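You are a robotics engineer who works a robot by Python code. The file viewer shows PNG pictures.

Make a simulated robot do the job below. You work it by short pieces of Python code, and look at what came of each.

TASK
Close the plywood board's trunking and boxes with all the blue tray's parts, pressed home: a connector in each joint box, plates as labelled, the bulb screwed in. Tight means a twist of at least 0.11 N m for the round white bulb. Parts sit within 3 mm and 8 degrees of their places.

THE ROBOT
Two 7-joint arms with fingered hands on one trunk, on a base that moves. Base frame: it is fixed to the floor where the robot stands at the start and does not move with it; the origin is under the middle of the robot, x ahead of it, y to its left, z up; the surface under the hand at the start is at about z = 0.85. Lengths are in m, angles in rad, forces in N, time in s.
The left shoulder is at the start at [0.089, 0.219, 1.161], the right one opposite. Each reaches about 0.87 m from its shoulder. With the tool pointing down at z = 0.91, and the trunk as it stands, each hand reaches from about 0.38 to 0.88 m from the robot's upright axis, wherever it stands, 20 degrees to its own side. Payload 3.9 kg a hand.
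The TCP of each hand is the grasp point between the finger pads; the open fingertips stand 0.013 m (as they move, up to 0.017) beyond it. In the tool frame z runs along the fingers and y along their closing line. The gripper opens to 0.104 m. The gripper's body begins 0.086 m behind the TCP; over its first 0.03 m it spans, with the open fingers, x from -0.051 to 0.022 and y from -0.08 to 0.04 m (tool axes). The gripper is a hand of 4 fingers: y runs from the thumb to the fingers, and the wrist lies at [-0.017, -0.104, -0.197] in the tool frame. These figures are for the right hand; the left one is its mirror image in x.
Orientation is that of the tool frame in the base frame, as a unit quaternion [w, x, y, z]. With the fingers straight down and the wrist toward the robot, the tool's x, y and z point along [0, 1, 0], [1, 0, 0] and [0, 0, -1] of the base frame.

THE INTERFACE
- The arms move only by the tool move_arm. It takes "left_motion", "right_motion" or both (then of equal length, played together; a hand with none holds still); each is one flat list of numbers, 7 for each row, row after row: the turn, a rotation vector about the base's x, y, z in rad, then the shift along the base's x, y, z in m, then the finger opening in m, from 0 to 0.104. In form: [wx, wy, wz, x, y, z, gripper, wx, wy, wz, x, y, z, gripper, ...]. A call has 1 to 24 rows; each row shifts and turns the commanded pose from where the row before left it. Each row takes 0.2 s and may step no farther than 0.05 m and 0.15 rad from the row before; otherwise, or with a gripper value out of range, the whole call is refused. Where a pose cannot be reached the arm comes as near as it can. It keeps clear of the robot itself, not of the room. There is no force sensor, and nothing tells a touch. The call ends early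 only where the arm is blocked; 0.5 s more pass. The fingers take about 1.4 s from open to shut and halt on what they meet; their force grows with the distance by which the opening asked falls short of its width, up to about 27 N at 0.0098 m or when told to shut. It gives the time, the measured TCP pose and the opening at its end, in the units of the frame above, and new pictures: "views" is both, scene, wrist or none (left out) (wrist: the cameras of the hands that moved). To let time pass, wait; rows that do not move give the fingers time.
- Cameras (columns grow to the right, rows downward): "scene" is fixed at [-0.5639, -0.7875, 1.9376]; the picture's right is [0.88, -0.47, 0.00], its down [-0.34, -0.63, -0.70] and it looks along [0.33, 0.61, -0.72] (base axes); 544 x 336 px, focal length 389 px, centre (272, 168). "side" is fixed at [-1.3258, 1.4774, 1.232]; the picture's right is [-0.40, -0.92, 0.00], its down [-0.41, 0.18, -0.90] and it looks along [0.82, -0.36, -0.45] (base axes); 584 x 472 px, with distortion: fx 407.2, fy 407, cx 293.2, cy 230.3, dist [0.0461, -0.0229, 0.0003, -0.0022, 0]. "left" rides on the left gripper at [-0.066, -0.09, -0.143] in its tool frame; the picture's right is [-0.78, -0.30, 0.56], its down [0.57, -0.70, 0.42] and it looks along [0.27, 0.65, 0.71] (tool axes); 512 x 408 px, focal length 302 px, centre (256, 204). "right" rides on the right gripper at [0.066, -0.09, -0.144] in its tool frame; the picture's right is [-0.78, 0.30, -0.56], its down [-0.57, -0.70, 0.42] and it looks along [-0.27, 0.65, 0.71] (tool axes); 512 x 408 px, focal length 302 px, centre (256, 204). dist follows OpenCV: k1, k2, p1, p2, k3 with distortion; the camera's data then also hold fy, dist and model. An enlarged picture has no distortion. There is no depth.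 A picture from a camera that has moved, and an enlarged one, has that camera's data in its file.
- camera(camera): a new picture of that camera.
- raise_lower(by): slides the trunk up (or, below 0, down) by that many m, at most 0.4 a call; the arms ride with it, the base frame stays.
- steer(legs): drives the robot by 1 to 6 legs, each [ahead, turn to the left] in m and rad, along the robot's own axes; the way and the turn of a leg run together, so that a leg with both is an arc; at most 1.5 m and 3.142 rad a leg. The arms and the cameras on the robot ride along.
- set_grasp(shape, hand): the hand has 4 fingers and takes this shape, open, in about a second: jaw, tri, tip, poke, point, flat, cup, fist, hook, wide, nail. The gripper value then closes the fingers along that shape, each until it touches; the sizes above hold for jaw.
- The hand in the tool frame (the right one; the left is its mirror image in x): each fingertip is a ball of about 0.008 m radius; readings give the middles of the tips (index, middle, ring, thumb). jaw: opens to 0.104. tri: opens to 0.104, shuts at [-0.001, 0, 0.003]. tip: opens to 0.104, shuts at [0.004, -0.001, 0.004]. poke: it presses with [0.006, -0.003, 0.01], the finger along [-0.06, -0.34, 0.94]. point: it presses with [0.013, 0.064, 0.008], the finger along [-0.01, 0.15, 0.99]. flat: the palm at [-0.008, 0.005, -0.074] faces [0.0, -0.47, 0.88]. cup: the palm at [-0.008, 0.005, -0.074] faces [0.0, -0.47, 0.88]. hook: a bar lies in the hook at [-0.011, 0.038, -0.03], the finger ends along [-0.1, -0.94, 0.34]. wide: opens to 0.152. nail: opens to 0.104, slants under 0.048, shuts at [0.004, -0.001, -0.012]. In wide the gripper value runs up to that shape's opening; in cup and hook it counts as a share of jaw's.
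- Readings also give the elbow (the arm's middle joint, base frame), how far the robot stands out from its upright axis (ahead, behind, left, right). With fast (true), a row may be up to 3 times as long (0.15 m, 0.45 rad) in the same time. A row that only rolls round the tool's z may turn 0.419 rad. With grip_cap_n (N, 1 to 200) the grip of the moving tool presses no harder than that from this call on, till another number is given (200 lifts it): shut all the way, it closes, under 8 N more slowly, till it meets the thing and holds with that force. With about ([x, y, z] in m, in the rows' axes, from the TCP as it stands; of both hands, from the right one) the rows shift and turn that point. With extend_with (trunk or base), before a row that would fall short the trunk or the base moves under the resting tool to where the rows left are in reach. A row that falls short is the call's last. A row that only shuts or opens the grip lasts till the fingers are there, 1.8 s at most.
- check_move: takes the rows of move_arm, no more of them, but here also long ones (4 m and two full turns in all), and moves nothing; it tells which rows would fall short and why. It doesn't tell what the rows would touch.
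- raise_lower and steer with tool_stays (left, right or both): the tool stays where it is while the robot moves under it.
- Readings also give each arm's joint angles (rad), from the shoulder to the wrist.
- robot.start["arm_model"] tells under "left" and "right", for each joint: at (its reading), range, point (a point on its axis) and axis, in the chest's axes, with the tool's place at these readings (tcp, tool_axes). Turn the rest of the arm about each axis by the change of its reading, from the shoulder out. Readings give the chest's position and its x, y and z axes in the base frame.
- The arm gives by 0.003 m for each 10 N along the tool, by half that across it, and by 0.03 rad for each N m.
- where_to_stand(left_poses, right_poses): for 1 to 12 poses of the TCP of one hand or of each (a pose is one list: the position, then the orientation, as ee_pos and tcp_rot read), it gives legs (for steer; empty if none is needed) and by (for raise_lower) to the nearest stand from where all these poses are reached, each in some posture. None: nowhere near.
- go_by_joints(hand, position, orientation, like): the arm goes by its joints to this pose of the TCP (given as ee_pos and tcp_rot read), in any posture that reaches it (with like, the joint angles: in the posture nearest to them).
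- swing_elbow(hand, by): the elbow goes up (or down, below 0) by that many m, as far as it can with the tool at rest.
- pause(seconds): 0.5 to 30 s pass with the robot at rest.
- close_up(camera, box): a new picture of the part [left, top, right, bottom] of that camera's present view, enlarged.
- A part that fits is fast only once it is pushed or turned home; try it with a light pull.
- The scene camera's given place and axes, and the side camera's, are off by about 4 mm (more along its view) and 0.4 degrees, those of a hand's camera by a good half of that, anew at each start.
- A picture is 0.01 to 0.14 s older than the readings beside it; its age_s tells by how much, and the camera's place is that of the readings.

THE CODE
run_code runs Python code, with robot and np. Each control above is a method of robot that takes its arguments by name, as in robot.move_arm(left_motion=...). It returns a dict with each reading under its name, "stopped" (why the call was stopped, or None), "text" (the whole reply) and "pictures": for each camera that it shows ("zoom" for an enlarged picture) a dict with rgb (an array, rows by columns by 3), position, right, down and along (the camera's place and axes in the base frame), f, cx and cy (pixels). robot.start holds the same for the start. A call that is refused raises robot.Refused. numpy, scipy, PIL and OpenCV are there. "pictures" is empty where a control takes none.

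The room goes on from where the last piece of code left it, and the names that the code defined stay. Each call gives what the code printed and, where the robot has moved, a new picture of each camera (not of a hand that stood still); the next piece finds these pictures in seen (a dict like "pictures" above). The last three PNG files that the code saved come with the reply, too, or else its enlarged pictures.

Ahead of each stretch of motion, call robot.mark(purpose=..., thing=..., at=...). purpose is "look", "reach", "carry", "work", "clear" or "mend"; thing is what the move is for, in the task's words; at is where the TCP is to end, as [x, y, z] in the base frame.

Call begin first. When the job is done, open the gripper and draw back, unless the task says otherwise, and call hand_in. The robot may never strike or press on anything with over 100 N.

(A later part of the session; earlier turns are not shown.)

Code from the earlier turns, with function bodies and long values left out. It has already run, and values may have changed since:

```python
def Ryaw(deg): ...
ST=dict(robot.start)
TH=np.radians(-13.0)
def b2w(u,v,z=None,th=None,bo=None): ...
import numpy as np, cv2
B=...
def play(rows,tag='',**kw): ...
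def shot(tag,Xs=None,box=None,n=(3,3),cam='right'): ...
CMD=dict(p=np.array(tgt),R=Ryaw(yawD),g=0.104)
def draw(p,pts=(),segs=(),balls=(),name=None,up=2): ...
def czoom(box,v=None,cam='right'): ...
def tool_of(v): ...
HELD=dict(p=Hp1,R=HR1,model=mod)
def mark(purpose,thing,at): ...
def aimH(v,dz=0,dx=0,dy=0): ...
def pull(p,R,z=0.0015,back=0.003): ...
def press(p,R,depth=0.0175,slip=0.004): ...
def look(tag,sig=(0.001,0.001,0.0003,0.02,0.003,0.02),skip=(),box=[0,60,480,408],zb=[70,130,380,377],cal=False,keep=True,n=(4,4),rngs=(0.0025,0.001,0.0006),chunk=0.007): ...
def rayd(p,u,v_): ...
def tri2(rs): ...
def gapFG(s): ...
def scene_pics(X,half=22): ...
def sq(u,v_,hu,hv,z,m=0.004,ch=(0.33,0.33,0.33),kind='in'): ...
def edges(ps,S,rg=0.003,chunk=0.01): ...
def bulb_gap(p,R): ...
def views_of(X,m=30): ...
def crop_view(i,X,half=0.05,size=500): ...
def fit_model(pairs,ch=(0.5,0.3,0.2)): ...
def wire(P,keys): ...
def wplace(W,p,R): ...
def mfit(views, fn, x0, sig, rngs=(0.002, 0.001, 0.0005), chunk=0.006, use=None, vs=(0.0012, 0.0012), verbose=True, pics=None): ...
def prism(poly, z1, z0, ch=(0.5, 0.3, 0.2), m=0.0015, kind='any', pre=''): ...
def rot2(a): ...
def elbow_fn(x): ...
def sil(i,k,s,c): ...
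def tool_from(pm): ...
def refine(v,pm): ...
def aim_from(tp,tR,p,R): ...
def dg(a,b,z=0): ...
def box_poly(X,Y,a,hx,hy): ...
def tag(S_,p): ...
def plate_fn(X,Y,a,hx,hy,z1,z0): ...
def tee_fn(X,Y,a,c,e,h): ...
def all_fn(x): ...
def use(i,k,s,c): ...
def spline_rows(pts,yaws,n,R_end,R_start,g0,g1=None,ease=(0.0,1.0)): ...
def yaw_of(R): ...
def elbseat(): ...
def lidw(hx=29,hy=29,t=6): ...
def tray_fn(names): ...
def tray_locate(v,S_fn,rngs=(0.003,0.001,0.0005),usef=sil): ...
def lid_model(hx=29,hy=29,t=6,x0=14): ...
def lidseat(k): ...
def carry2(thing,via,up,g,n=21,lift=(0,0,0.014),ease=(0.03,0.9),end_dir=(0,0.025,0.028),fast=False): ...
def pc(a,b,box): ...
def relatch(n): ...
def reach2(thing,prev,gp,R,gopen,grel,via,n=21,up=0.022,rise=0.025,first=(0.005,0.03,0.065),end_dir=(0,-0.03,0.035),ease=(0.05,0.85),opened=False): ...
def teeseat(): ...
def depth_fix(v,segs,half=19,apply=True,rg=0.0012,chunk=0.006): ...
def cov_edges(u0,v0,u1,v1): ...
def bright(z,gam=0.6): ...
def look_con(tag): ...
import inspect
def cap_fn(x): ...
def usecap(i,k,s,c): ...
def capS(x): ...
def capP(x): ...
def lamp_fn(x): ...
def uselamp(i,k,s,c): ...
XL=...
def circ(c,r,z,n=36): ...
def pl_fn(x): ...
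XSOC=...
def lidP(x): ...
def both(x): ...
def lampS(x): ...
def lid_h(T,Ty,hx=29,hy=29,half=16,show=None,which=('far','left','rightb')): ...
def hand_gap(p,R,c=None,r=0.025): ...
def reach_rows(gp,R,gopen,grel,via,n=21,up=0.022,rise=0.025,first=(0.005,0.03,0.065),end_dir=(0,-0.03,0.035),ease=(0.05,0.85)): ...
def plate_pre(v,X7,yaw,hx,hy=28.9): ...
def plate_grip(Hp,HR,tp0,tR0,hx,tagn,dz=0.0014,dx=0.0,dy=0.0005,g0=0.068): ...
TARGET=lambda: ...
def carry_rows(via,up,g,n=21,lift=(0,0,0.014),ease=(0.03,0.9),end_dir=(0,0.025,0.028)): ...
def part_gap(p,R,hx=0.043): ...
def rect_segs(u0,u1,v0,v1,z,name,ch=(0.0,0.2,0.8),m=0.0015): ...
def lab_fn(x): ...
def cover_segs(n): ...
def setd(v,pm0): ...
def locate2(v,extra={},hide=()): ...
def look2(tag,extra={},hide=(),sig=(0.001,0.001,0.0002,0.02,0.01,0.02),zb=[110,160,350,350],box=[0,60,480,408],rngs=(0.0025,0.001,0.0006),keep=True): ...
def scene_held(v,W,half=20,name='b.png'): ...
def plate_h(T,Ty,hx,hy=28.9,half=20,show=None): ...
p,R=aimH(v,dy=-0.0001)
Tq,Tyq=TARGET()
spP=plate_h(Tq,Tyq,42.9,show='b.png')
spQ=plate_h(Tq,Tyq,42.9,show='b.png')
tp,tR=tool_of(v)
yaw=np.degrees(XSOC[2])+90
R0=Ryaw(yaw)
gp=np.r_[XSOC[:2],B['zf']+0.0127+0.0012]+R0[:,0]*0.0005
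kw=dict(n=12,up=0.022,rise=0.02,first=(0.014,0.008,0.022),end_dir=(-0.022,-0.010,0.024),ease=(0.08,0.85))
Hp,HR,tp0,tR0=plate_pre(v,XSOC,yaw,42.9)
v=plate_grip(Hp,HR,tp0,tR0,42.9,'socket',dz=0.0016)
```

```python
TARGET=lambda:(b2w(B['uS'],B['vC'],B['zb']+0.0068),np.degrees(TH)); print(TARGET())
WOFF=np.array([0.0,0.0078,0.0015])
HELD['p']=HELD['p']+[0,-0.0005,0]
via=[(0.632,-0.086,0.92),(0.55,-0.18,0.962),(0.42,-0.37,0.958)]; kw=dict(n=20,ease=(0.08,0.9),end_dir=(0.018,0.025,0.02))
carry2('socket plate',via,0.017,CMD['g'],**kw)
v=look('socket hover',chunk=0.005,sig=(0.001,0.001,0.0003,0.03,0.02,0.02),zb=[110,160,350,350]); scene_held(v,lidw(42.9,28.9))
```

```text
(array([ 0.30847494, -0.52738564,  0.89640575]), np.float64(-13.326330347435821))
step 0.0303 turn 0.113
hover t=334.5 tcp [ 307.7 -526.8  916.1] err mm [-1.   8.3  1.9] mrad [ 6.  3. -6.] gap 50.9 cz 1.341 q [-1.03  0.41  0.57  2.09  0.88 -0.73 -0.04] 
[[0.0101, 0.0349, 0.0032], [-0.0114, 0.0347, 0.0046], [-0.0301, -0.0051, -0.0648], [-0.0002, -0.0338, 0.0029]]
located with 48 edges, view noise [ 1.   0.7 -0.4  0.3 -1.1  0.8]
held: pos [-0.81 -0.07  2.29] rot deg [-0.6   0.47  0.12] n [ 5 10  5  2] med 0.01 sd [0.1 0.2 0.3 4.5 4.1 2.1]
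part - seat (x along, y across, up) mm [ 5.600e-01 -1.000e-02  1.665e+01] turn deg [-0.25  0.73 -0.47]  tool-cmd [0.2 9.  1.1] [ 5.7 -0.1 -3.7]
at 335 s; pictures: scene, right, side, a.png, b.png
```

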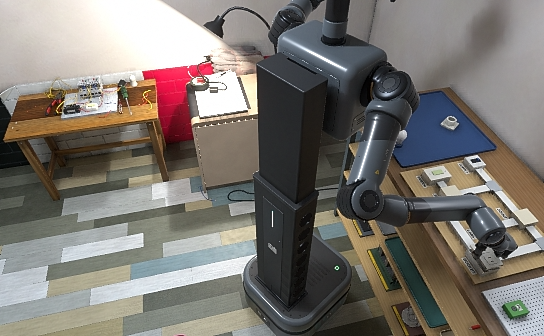

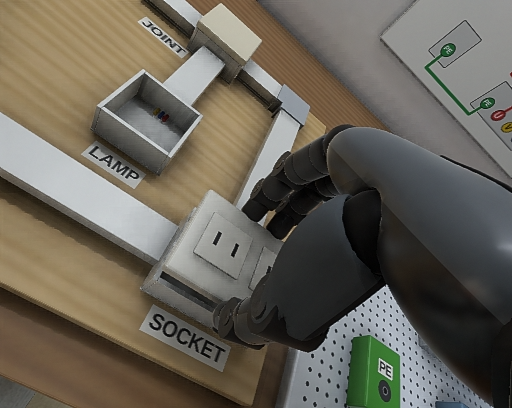

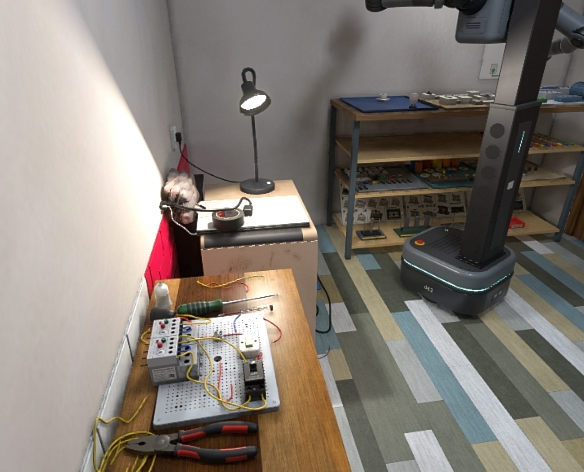

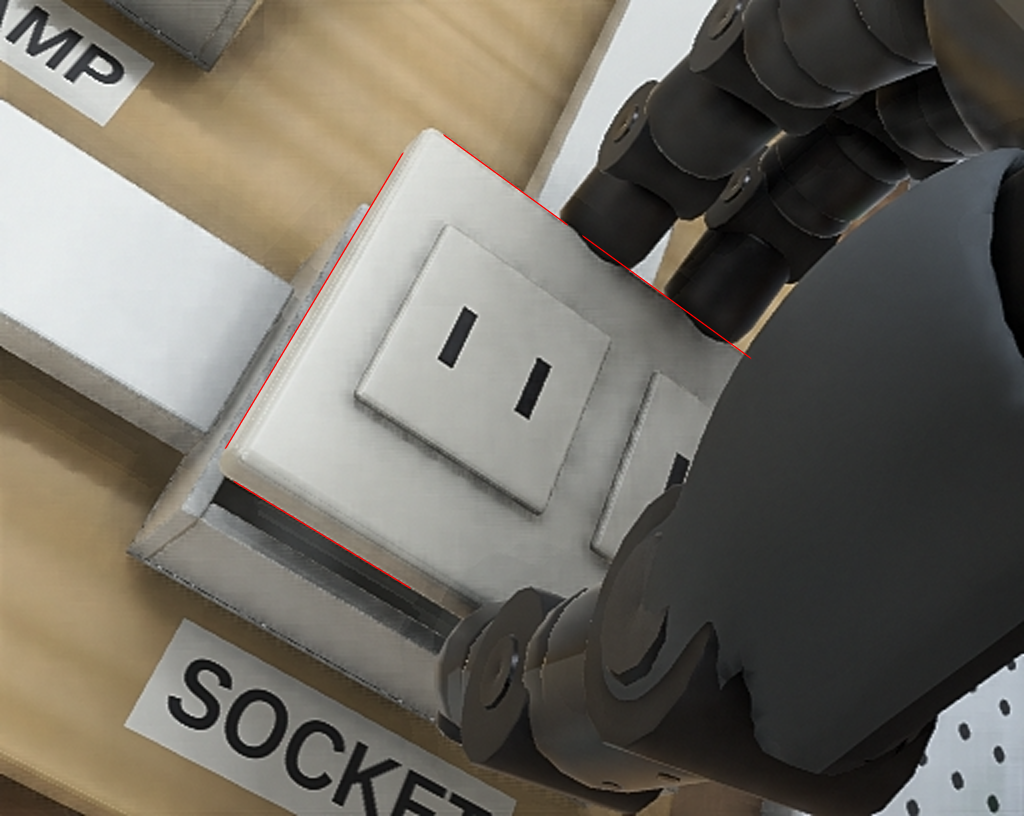

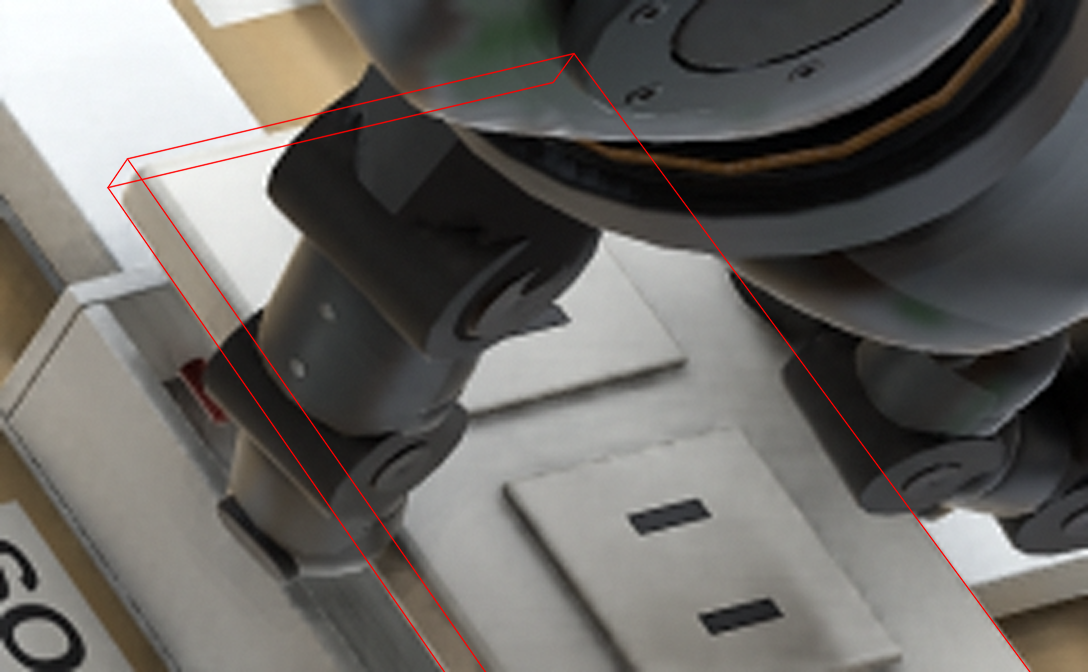

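```python
tp,tR=tool_of(v); pp=tp+tR@HELD['p']; RR=tR@HELD['R']
sp=plate_h(pp,yaw_of(RR),42.9,half=26,show='b.png')
Tq,Tyq=TARGET()
W=wire({'a':(42,28,0),'b':(42,-28,0),'c':(-42,-28,0),'d':(-42,28,0),'A':(42,28,26.1),'B':(42,-28,26.1),'C':(-42,-28,26.1),'D':(-42,28,26.1)},['ab','bc','cd','bB','AB','BC','cC','CD','dD'])
draw(sp,segs=wplace(W,b2w(B['uS'],B['vC'],B['zb']),Ryaw(Tyq))+wplace(lidw(42.9,28.9),pp,RR),name='b.png')
draw(czoom([120,190,280,340],v),segs=wplace(W,b2w(B['uS'],B['vC'],B['zb']),Ryaw(Tyq)),name='a.png')
```

```text
{'+yt': [0.5, 0.7, 0.6, 0.3, -0.6, 1.1], '-yb': [-0.9, -0.8, 0.4, 0.5, -2.1, -3.1, -0.3, 0.4], '+xt': [-3.5, -1.2, 0.4, -0.4], '-xb': []}
at 335 s; pictures: b.png, a.png
```

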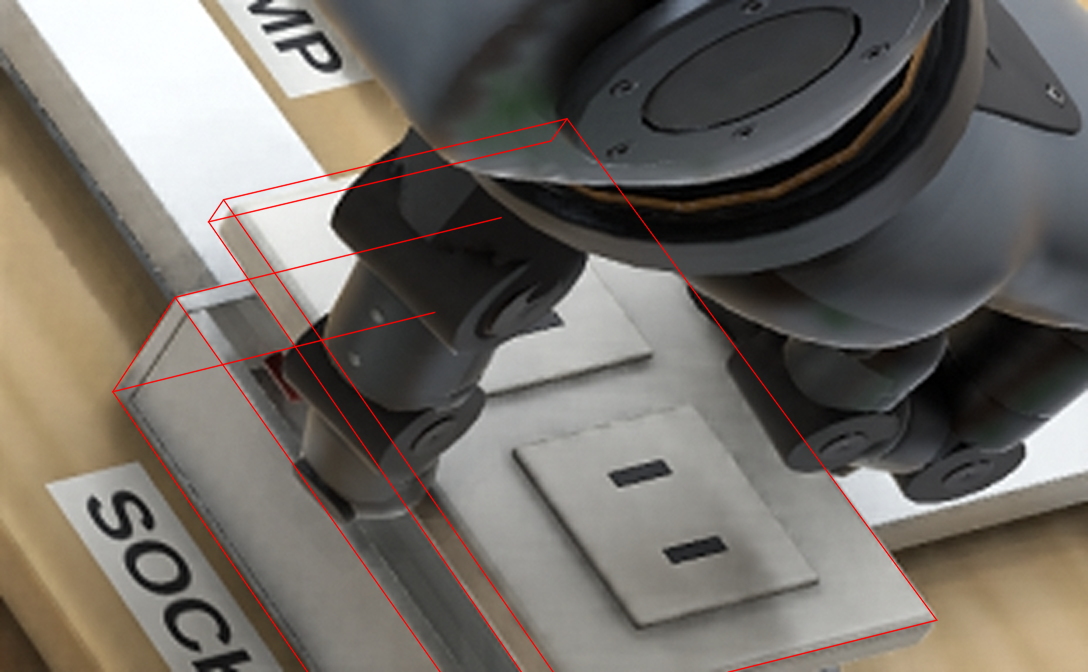

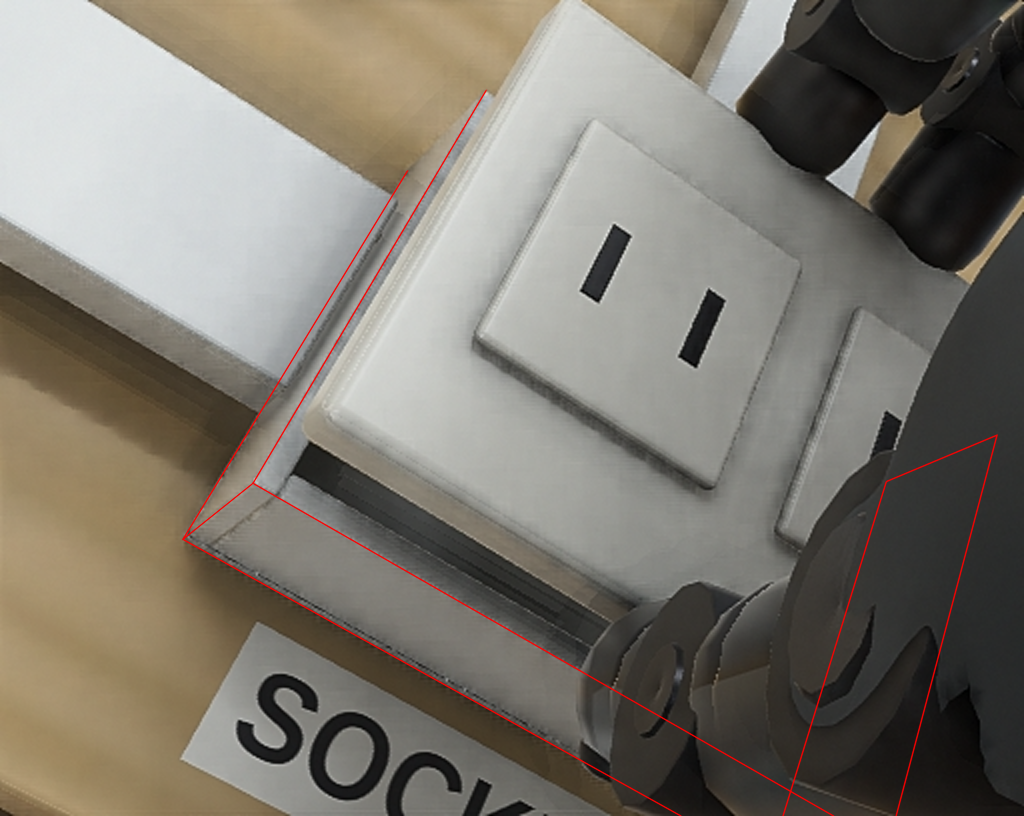

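```python
p,R=aimH(v,dx=0.0005); g=CMD['g']
play([(p+[0,0,0.0128],R,g),(p+[0,0,0.0088],R,g)],'low')
v=look('socket low',chunk=0.005,sig=(0.001,0.001,0.0002,0.02,0.01,0.02),zb=[110,160,350,350])
```

```text
low t=335.4 tcp [ 308.3 -529.2  907.1] err mm [-0.4  5.9  0.7] mrad [ -0.   2. -14.] gap 50.9 cz 1.342 q [-0.97  0.35  0.59  2.08  0.84 -0.78 -0.1 ] 
located with 46 edges, view noise [ 0.3  0.3 -0.7 -1.2 -0.5  1.2]
held: pos [-0.81 -0.08  2.29] rot deg [-0.57  0.51  0.14] n [ 5 10  5  3] med 0.01 sd [0.  0.1 0.2 3.5 3.7 2. ]
part - seat (x along, y across, up) mm [-1.66  0.14  8.62] turn deg [-0.05 -0.11 -0.51]  tool-cmd [-0.2  6.9  1. ] [  2.7  -0.8 -12.2]
at 335 s; pictures: scene, right, side, a.png
```

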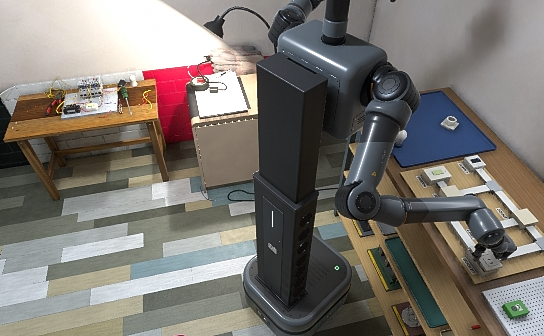

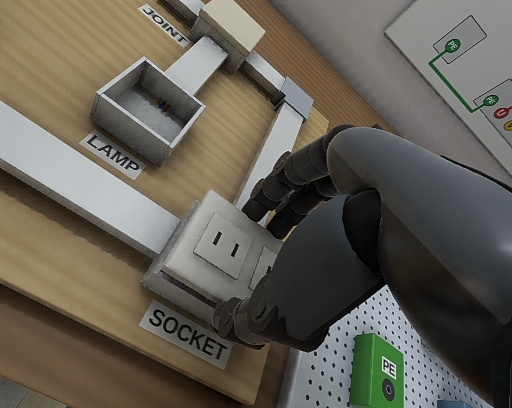

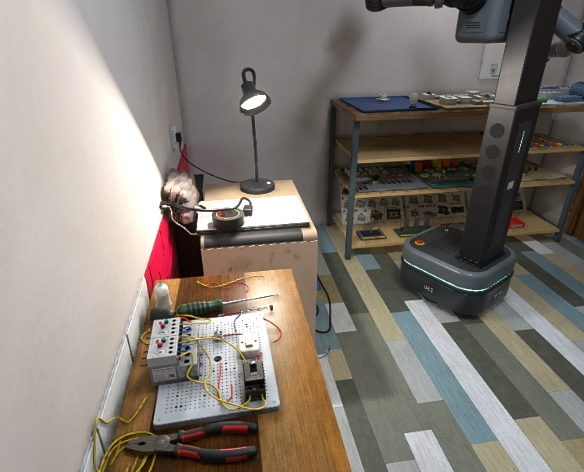

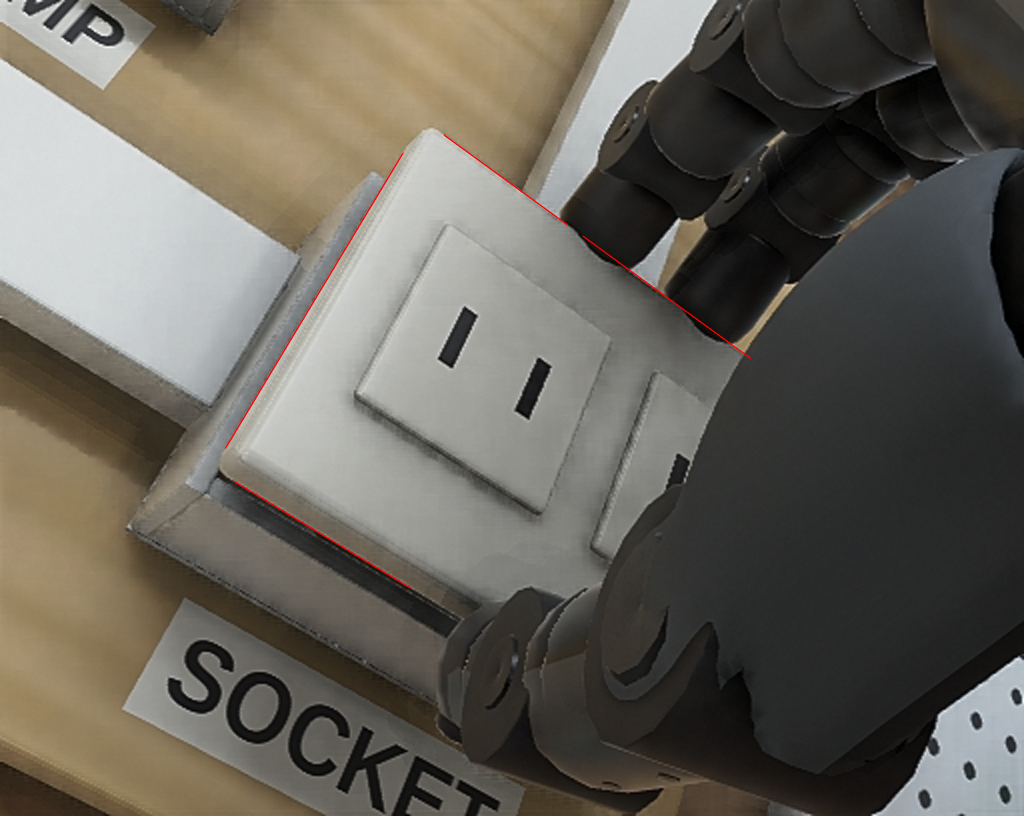

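```python
p,R=aimH(v,dx=-0.0002); g=CMD['g']
play([(p+[0,0,0.0076],R,g)],'low2')
v=look('socket low2',chunk=0.005,sig=(0.001,0.001,0.0002,0.02,0.01,0.02),zb=[110,160,350,350])
```

```text
low2 t=335.9 tcp [ 308.1 -526.8  907.1] err mm [-0.8  6.9  1.8] mrad [ -1.  -0. -15.] gap 50.6 cz 1.341 q [-0.95  0.33  0.6   2.08  0.84 -0.8  -0.13] 
located with 51 edges, view noise [ 0.6  0.1 -0.2  0.4 -2.7 -0.6]
held: pos [-0.42 -0.04  2.29] rot deg [-0.49  0.63  0.79] n [ 5 10  5  3] med 0.01 sd [0.  0.1 0.2 3.5 3.8 2.2]
part - seat (x along, y across, up) mm [ 0.89 -0.55  8.6 ] turn deg [ 0.22 -0.14 -0.54]  tool-cmd [-0.6  7.7  2. ] [ -0.9   2.7 -10.4]
at 336 s; pictures: scene, side, a.png
```

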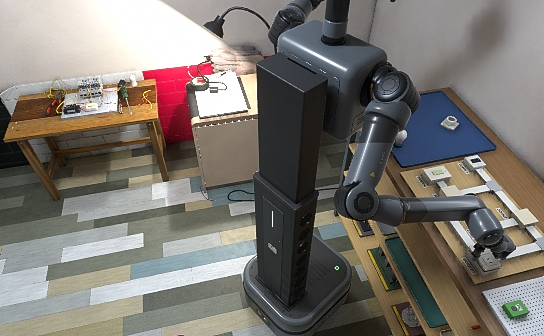

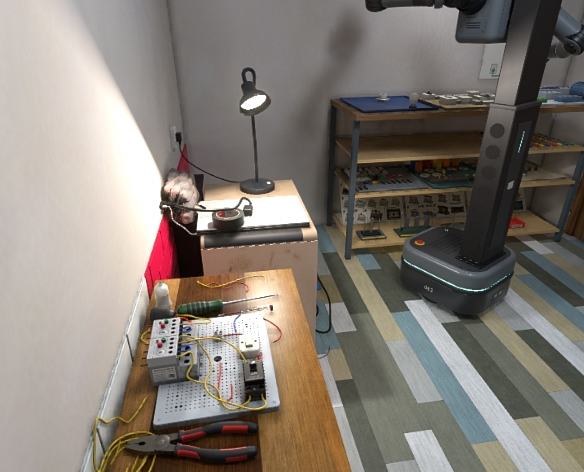

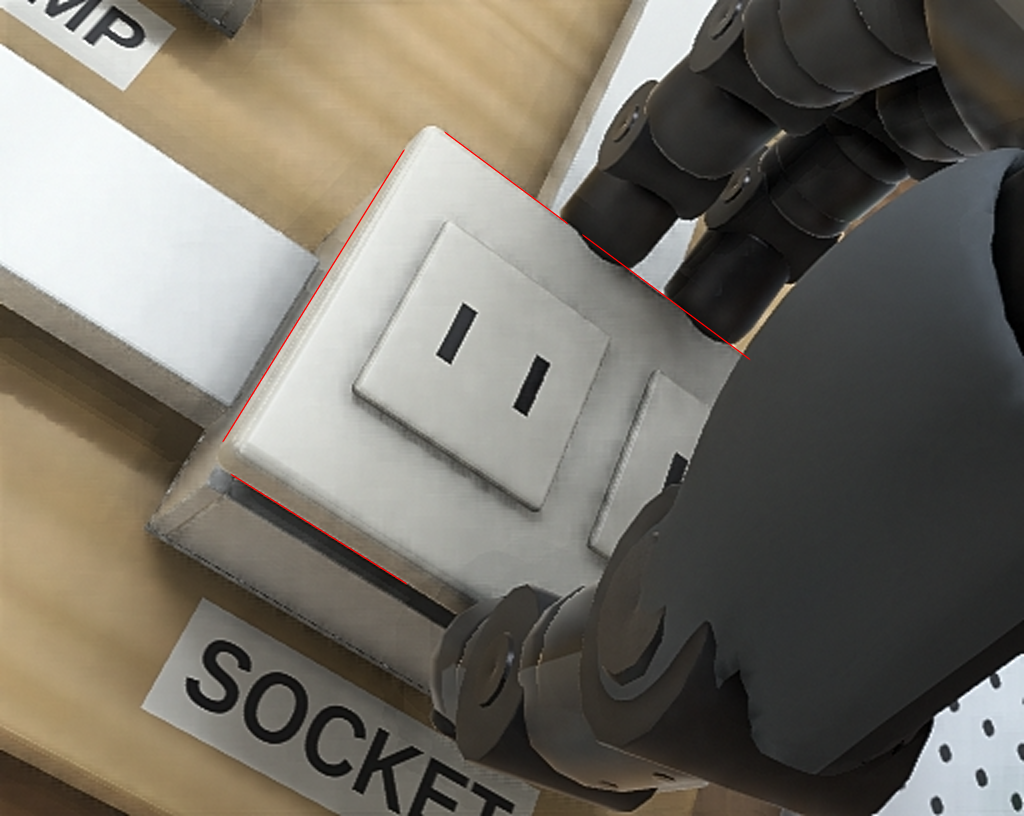

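```python
p,R=aimH(v,dx=0.0006,dy=-0.0004); g=CMD['g']
play([(p+[0,0,z],R,g) for z in (0.0076,0.0062,0.0048,0.0035)],'in')
v=look('socket in',chunk=0.005,sig=(0.001,0.001,0.0004,0.03,0.03,0.02),zb=[110,160,350,350]); print(ST['right_fingertips'])
```

```text
in t=337.1 tcp [ 308.5 -526.4  903.1] err mm [-0.5  7.6  2.9] mrad [  4.   7. -10.] gap 50.9 cz 1.341 q [-0.95  0.34  0.6   2.06  0.87 -0.78 -0.15] 
located with 52 edges, view noise [ 0.5  0.1  0.6  0.  -2.  -0.8]
held: pos [-0.34 -0.21  2.31] rot deg [-0.55  0.36  1.06] n [5 9 4 2] med 0.01 sd [0.1 0.2 0.4 5.7 5.2 2.3]
part - seat (x along, y across, up) mm [ 0.31 -0.48  3.49] turn deg [ 0.11  0.07 -0.01]  tool-cmd [-0.6  7.3  2. ] [ 5.6  4.2 -6. ]
[[0.0101, 0.0349, 0.0032], [-0.0107, 0.0341, 0.0046], [-0.0301, -0.0051, -0.0648], [0.0006, -0.0341, 0.0025]]
at 337 s; pictures: scene, right, side, a.png
```

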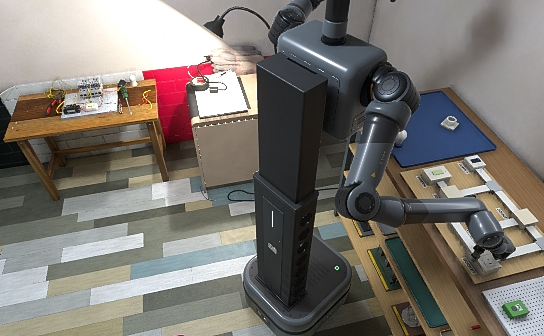

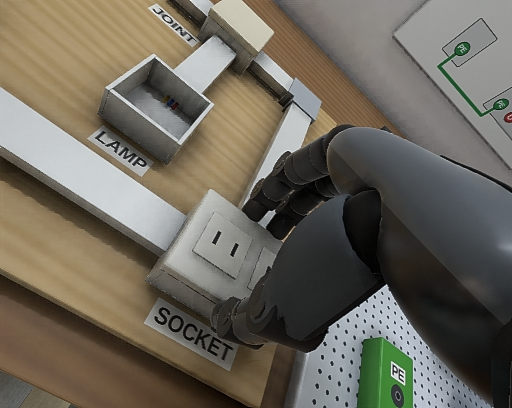

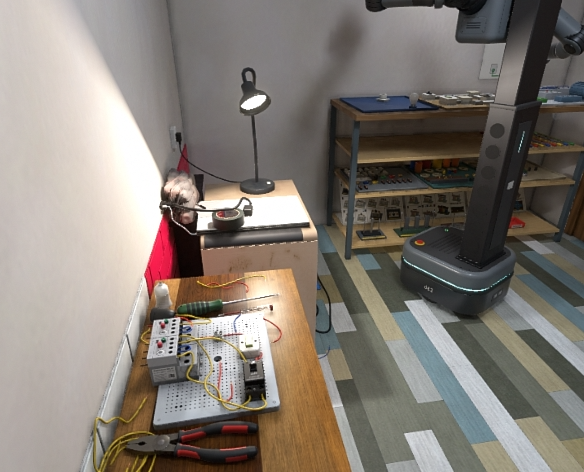

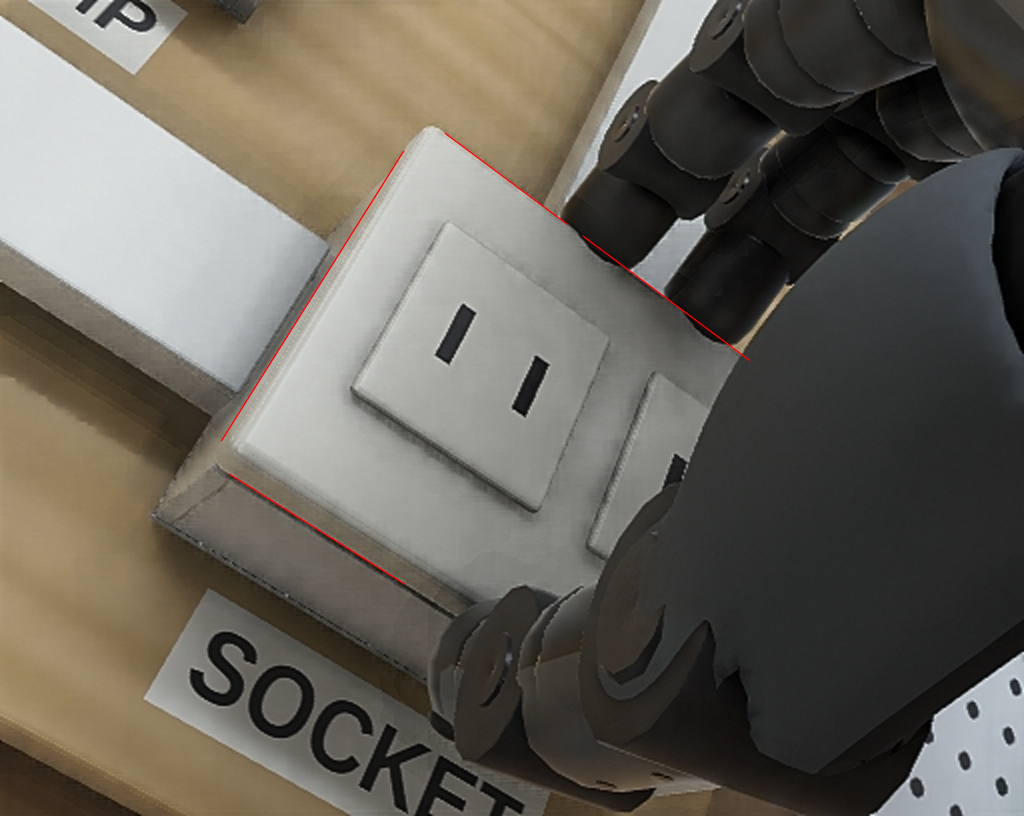

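```python
p,R=aimH(v,dx=0.0001,dy=-0.0002); mark('work','socket plate',p); press(p,R,depth=0.0178,slip=0.004)
spP=plate_h(Tq,Tyq,42.9,half=26,show='b.png')
v=look('socket press',chunk=0.005,sig=(0.0005,0.001,0.002,0.01,0.005,0.005),zb=[110,160,350,350]); print(ST['right_fingertips']); print('tool-seat',np.round((tool_of(v)[0]-Tq)*1e3,1))
```

```text
press t=338.3 tcp [ 309.4 -528.   892.2] err mm [ 0.2  6.3 13.3] mrad [-9. -6. -7.] gap 51.5 cz 1.342 q [-0.93  0.33  0.58  2.03  0.85 -0.76 -0.17] 
{'+yt': [1.5, 1.2, 1.0, -0.8, -2.9, 1.4, -2.5], '-yb': [0.1, 0.1, -0.1, 2.4, 1.2, -2.9, 0.7], '+xt': [1.0, 1.1, -4.9, -3.4, 0.7], '-xb': []}
located with 48 edges, view noise [ 0.8  1.4  0.7 -0.9 -1.4 -1.1]
held: pos [ 0.43 -0.85 -4.06] rot deg [-1.08  0.5   1.1 ] n [5 6 5 5] med 0.02 sd [0.1 0.3 0.6 8.6 3.5 2.7]
part - seat (x along, y across, up) mm [ 1.77  0.09 -0.06] turn deg [-1.2  -0.3  -0.07]  tool-cmd [ 0.5  7.9 13.4] [-4.6 -5.3 -6.5]
[[0.0096, 0.0323, 0.0044], [-0.0111, 0.0332, 0.0029], [-0.0301, -0.0051, -0.0648], [-0.0008, -0.0363, 0.0022]]
tool-seat [ 1.2  1.  -4.1]
at 338 s; pictures: scene, right, side, b.png, a.png
```

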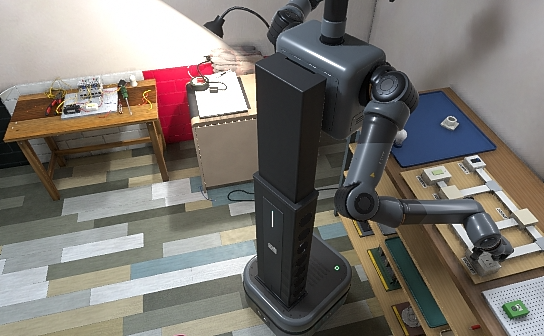

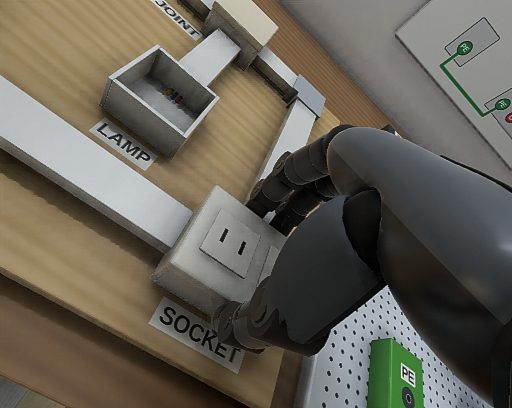

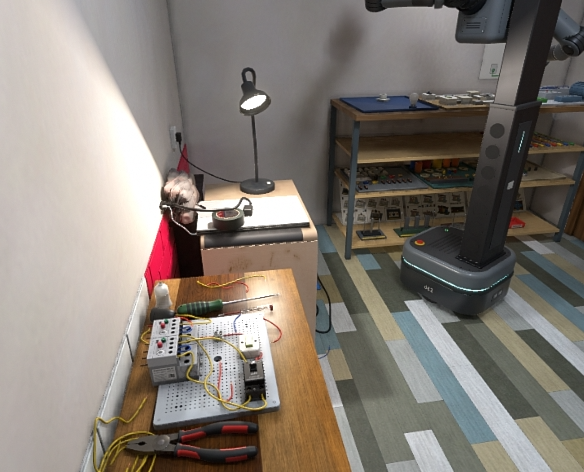

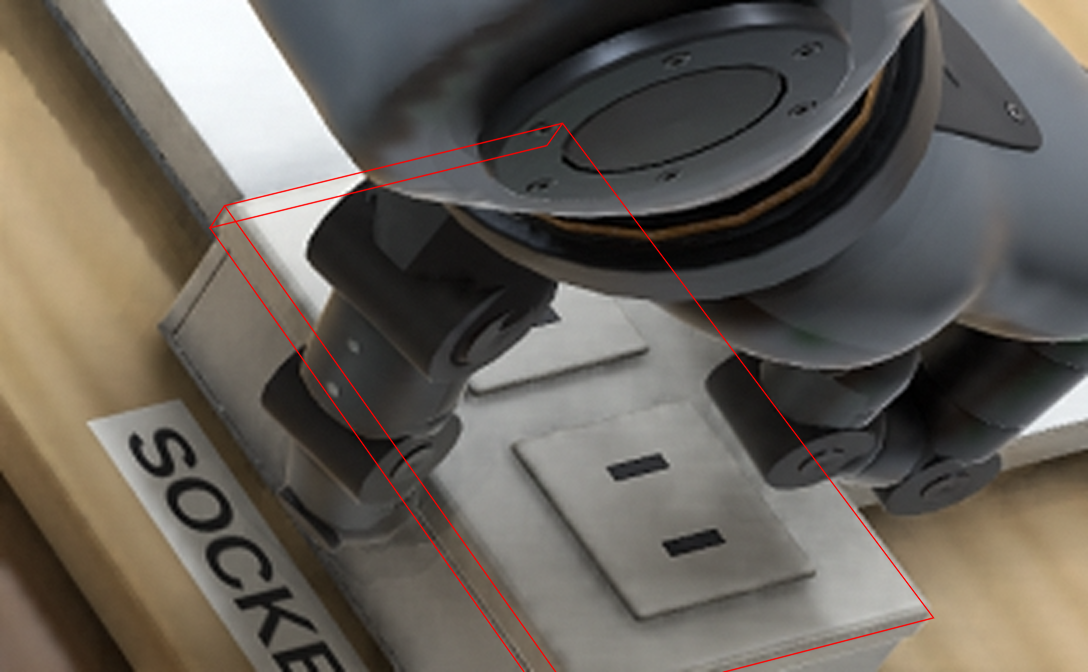

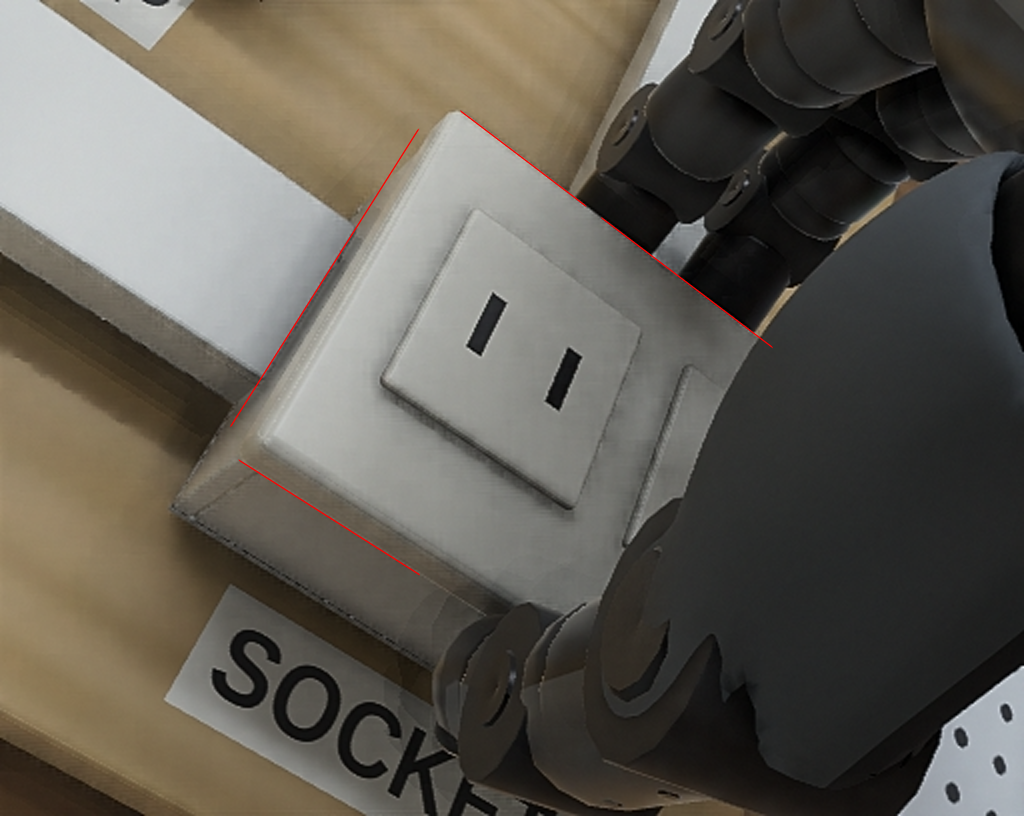

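```python
pull(p,R,-0.0012,back=0.0025)
spQ=plate_h(Tq,Tyq,42.9,half=26,show='b.png')
print(pc(spP,spQ,[560,400,820,620]),pc(spP,spQ,[60,380,300,660]))
v=look('socket pull',chunk=0.005,sig=(0.0005,0.001,0.002,0.01,0.005,0.005),zb=[110,160,350,350]); print(ST['right_fingertips']); print('tool-seat',np.round((tool_of(v)[0]-Tq)*1e3,1))
```

```text
pull t=339.2 tcp [ 308.2 -526.2  895.1] err mm [-1.   8.1 -0.4] mrad [  3.   1. -10.] gap 50.5 cz 1.341 q [-0.94  0.33  0.59  2.05  0.86 -0.77 -0.16] 
{'+yt': [1.4, 2.2], '-yb': [0.1, 0.1, 0.0, -0.1, 0.0, 1.5, -0.3], '+xt': [1.2, 1.2, -0.7, 1.5, -3.2], '-xb': []}
(array([ 1.1, -0.1]), 0.65) (array([ 0., -0.]), 0.93)
located with 50 edges, view noise [ 0.5  0.2  0.6  0.1 -3.  -0.4]
held: pos [ 0.51 -0.54 -2.12] rot deg [-1.02  0.41  0.8 ] n [5 6 5 7] med 0.02 sd [0.1 0.3 0.6 8.6 3.4 2.6]
part - seat (x along, y across, up) mm [ 1.82 -0.19  0.62] turn deg [-0.62  0.03  0.16]  tool-cmd [-0.1  8.1 -0.6] [ 4.7  1.8 -7.7]
[[0.01, 0.034, 0.0036], [-0.0112, 0.034, 0.0032], [-0.0301, -0.0051, -0.0648], [-0.0018, -0.0348, 0.0025]]
tool-seat [ 0.6  1.2 -1.5]
at 339 s; pictures: scene, left, side, b.png, a.png
```

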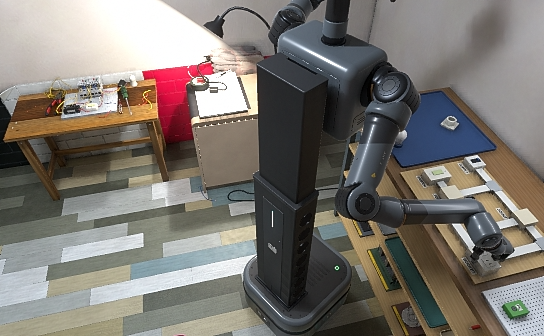

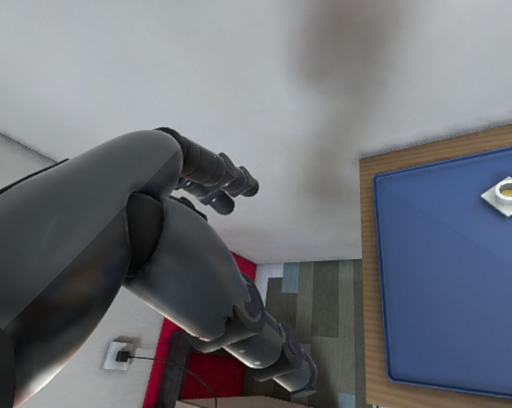

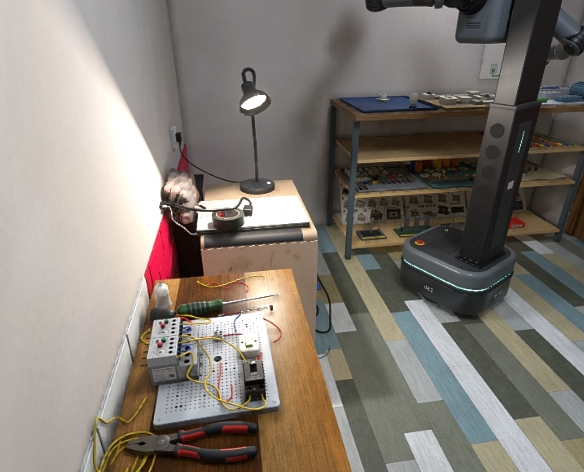

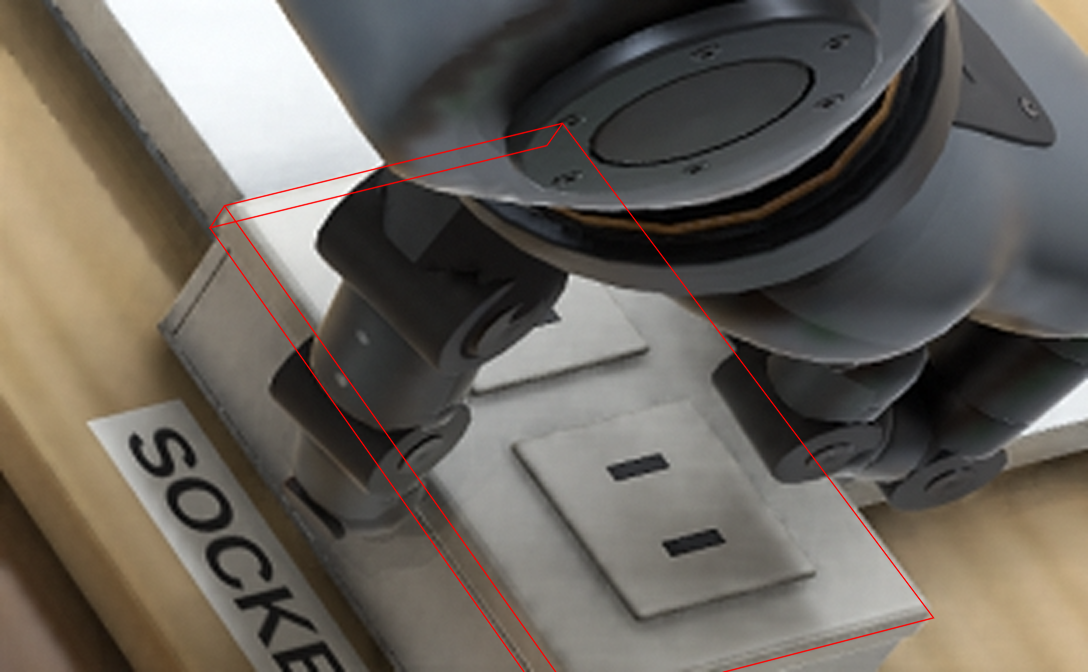

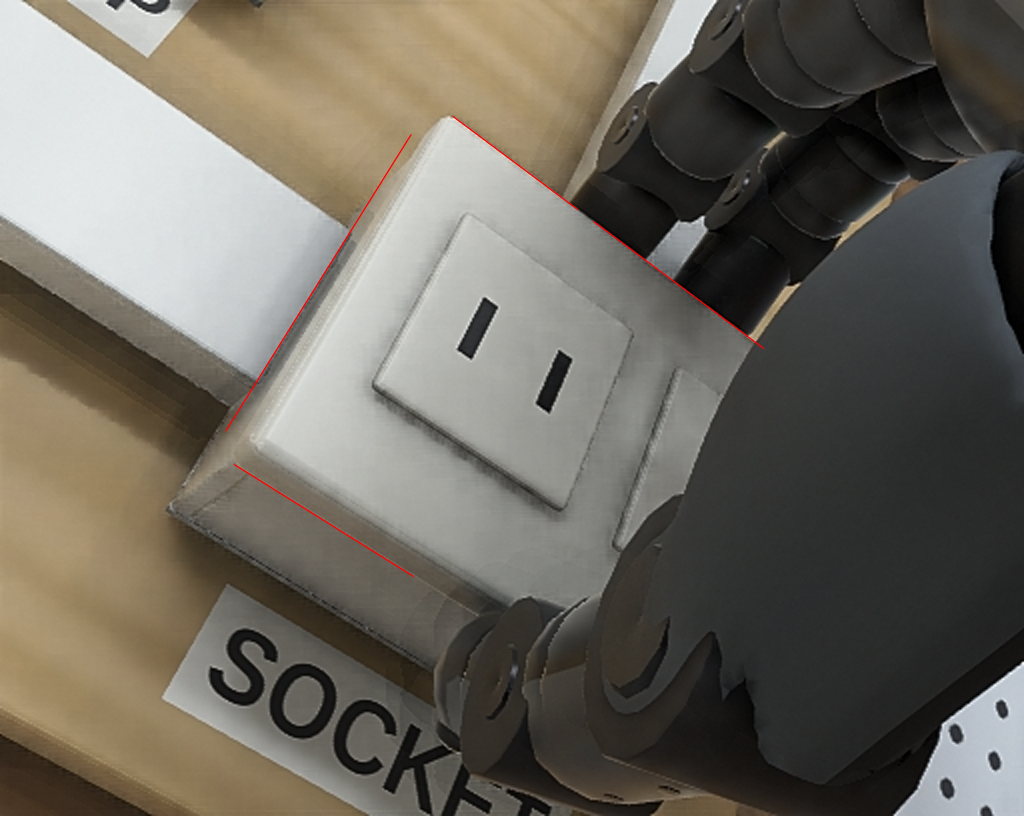

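```python
yaw=np.degrees(XL[2]); R0=Ryaw(yaw)
gp=np.r_[XL[:2],B['zf']+0.0127+0.0012]+R0[:,0]*0.0005
WOFF=np.array([0.0,0.0085,0.002])
kw=dict(n=21,up=0.022,rise=0.02,first=(0.012,0.015,0.026),end_dir=(-0.012,-0.015,0.042),ease=(0.08,0.85))
via=[(0.42,-0.385,0.962),(0.56,-0.21,0.972),(0.675,-0.06,0.962)]
rows=reach_rows(gp,R0,0.068,0.066,via,**kw); print([np.round(r[0]*1e3).astype(int).tolist() for r in rows[-6:]])
reach2('lamp-holder plate','socket plate',gp,R0,0.068,0.066,via,**kw)
v=shot('lamp pre',box=[0,60,440,408],n=(4,4)); vs_pre=v
Hp,HR,tp0,tR0=plate_pre(v,XL,yaw,28.9)
sp=plate_h(Tq,Tyq,42.9,half=26,show='b.png')
```

```text
step 0.0342 turn 0.033
[[659, -79, 965], [681, -53, 961], [702, -29, 949], [721, -8, 931], [733, 7, 903], [734, 8, 888]]
step 0.0342 turn 0.033
open t=340.5 tcp [ 308.6 -528.5  899.1] err mm [-0.6  5.8  3.6] mrad [ 3.  1. -7.] gap 66.8 cz 1.341 q [-0.95  0.34  0.59  2.05  0.86 -0.78 -0.16] 
pre t=345.7 tcp [733.3  17.1 891.3] err mm [-0.8  9.1  3.2] mrad [ 3. -2. -7.] gap 67.7 cz 1.342 q [ 0.6   0.21 -0.38  1.02  0.18 -0.89  0.4 ] 
[[0.0106, 0.0411, 0.0039], [-0.011, 0.0405, 0.0037], [-0.0301, -0.0071, -0.0542], [-0.0001, -0.0423, 0.0026]]
expected [-2.63  0.78 23.84]
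held: pos [-2.79  0.43 23.48] rot deg [ 0.21 -0.15 -0.37] n [ 1 10  2  3] med 0.01 sd [0.1 0.2 0.3 2.  2.  2.1]
edge offsets [np.float64(-0.13), np.float64(0.0), np.float64(-0.02), np.float64(-0.23)]
{'+yt': [1.5, 1.2, 1.1, 1.0, 1.1, 1.1, 1.0], '-yb': [0.9, 0.8, 0.9, 0.9, 0.8, 0.7, 0.7, 0.6], '+xt': [0.8, 0.9, 1.0, 1.0, 1.1], '-xb': []}
at 346 s; pictures: scene, right, side, a.png, b.png
```

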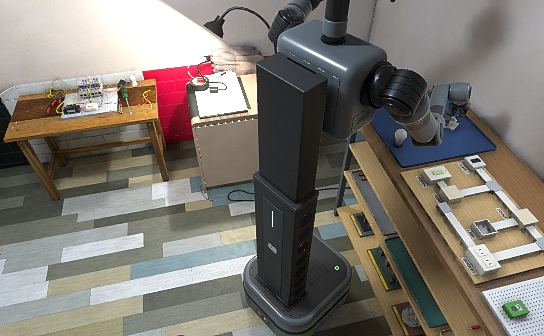

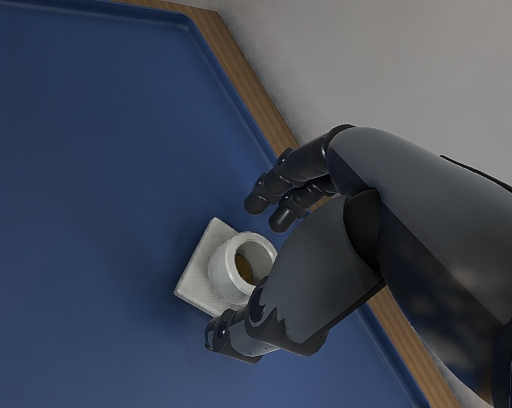

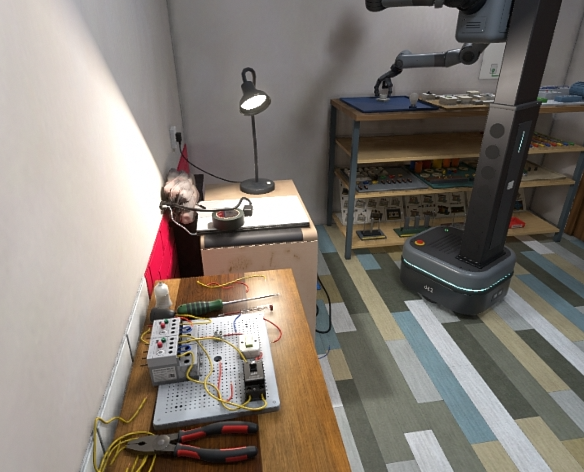

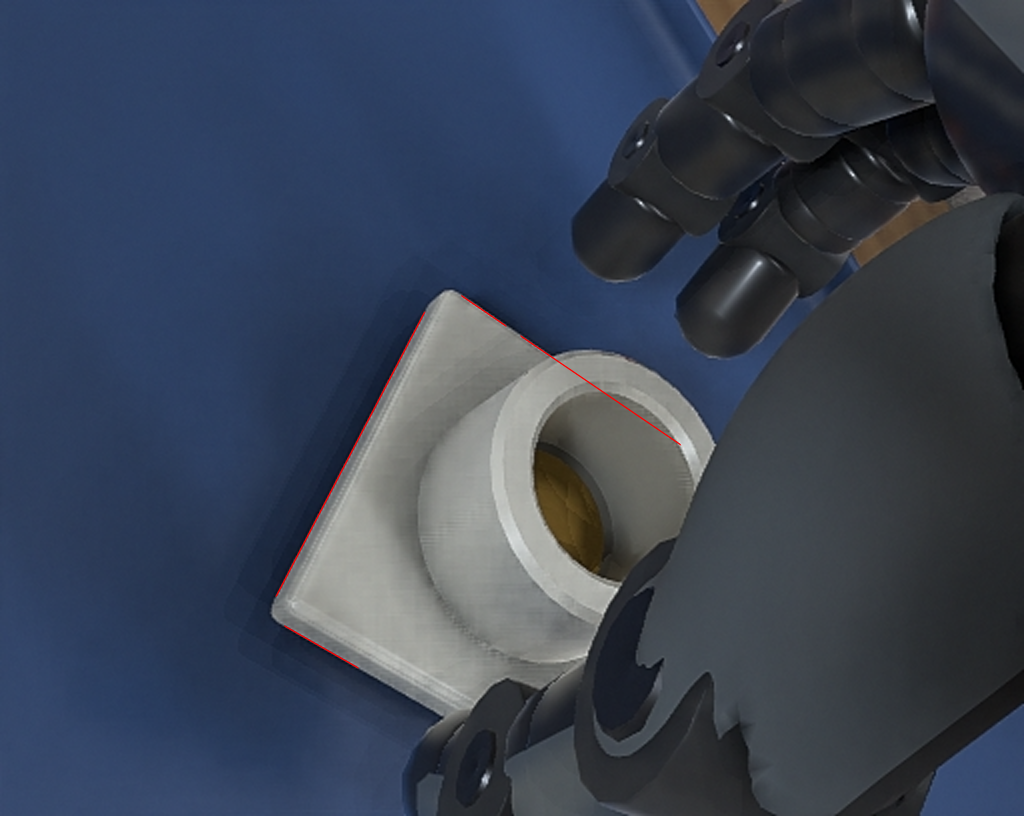

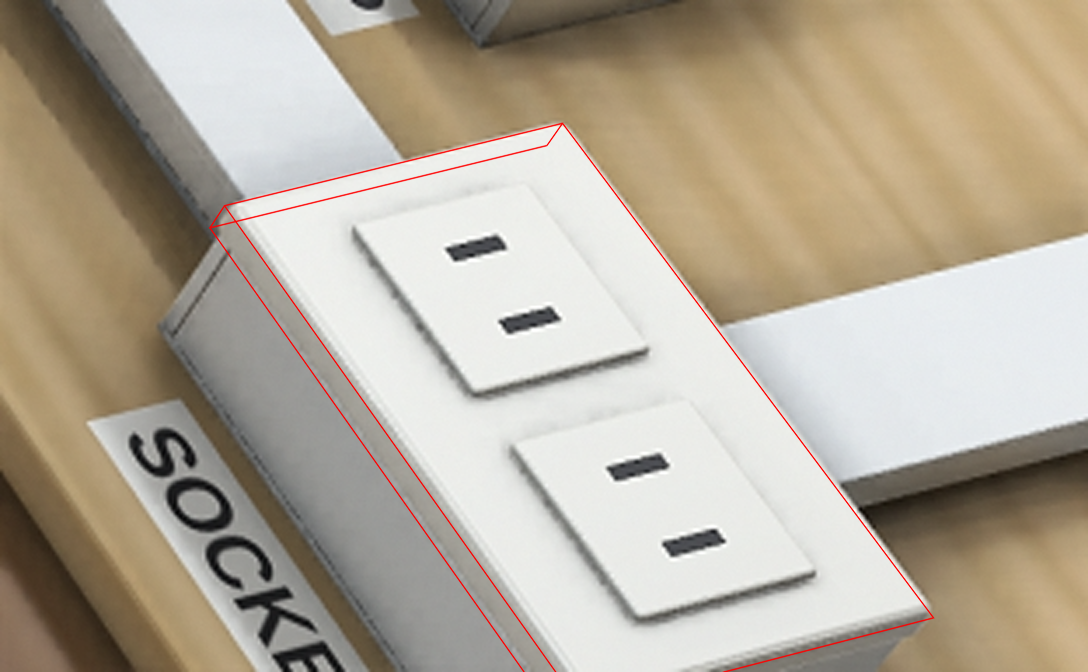

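```python
_lm=lid_model
def lid_model(hx=29,hy=29,t=6,x0=14): return _lm(hx,hy,t,x0)[:3]
v=plate_grip(Hp,HR,tp0,tR0,28.9,'lamp',dz=0.0013,dx=0.0012)
lid_model=_lm
```

```text
[  1.4  -1.1 -22.2]
grip t=347.7 tcp [735.2  13.7 867.7] err mm [-0.3  6.8  1.8] mrad [ -2.  -1. -15.] gap 49.3 cz 1.343 q [ 0.62  0.21 -0.43  0.92  0.2  -0.82  0.42] 
[[0.0096, 0.0347, 0.0036], [-0.0106, 0.034, 0.004], [-0.03, -0.0065, -0.0594], [-0.001, -0.034, 0.0027]]
by readings [ 1.33 -0.03  0.14]
held: pos [ 0.43  0.1  -0.36] rot deg [-0.19  0.19 -0.86] n [ 2 10  2] med 0.00 sd [0.1 0.2 0.3 2.9 3.  2.3]
at 348 s; pictures: scene, right, side, a.png
```

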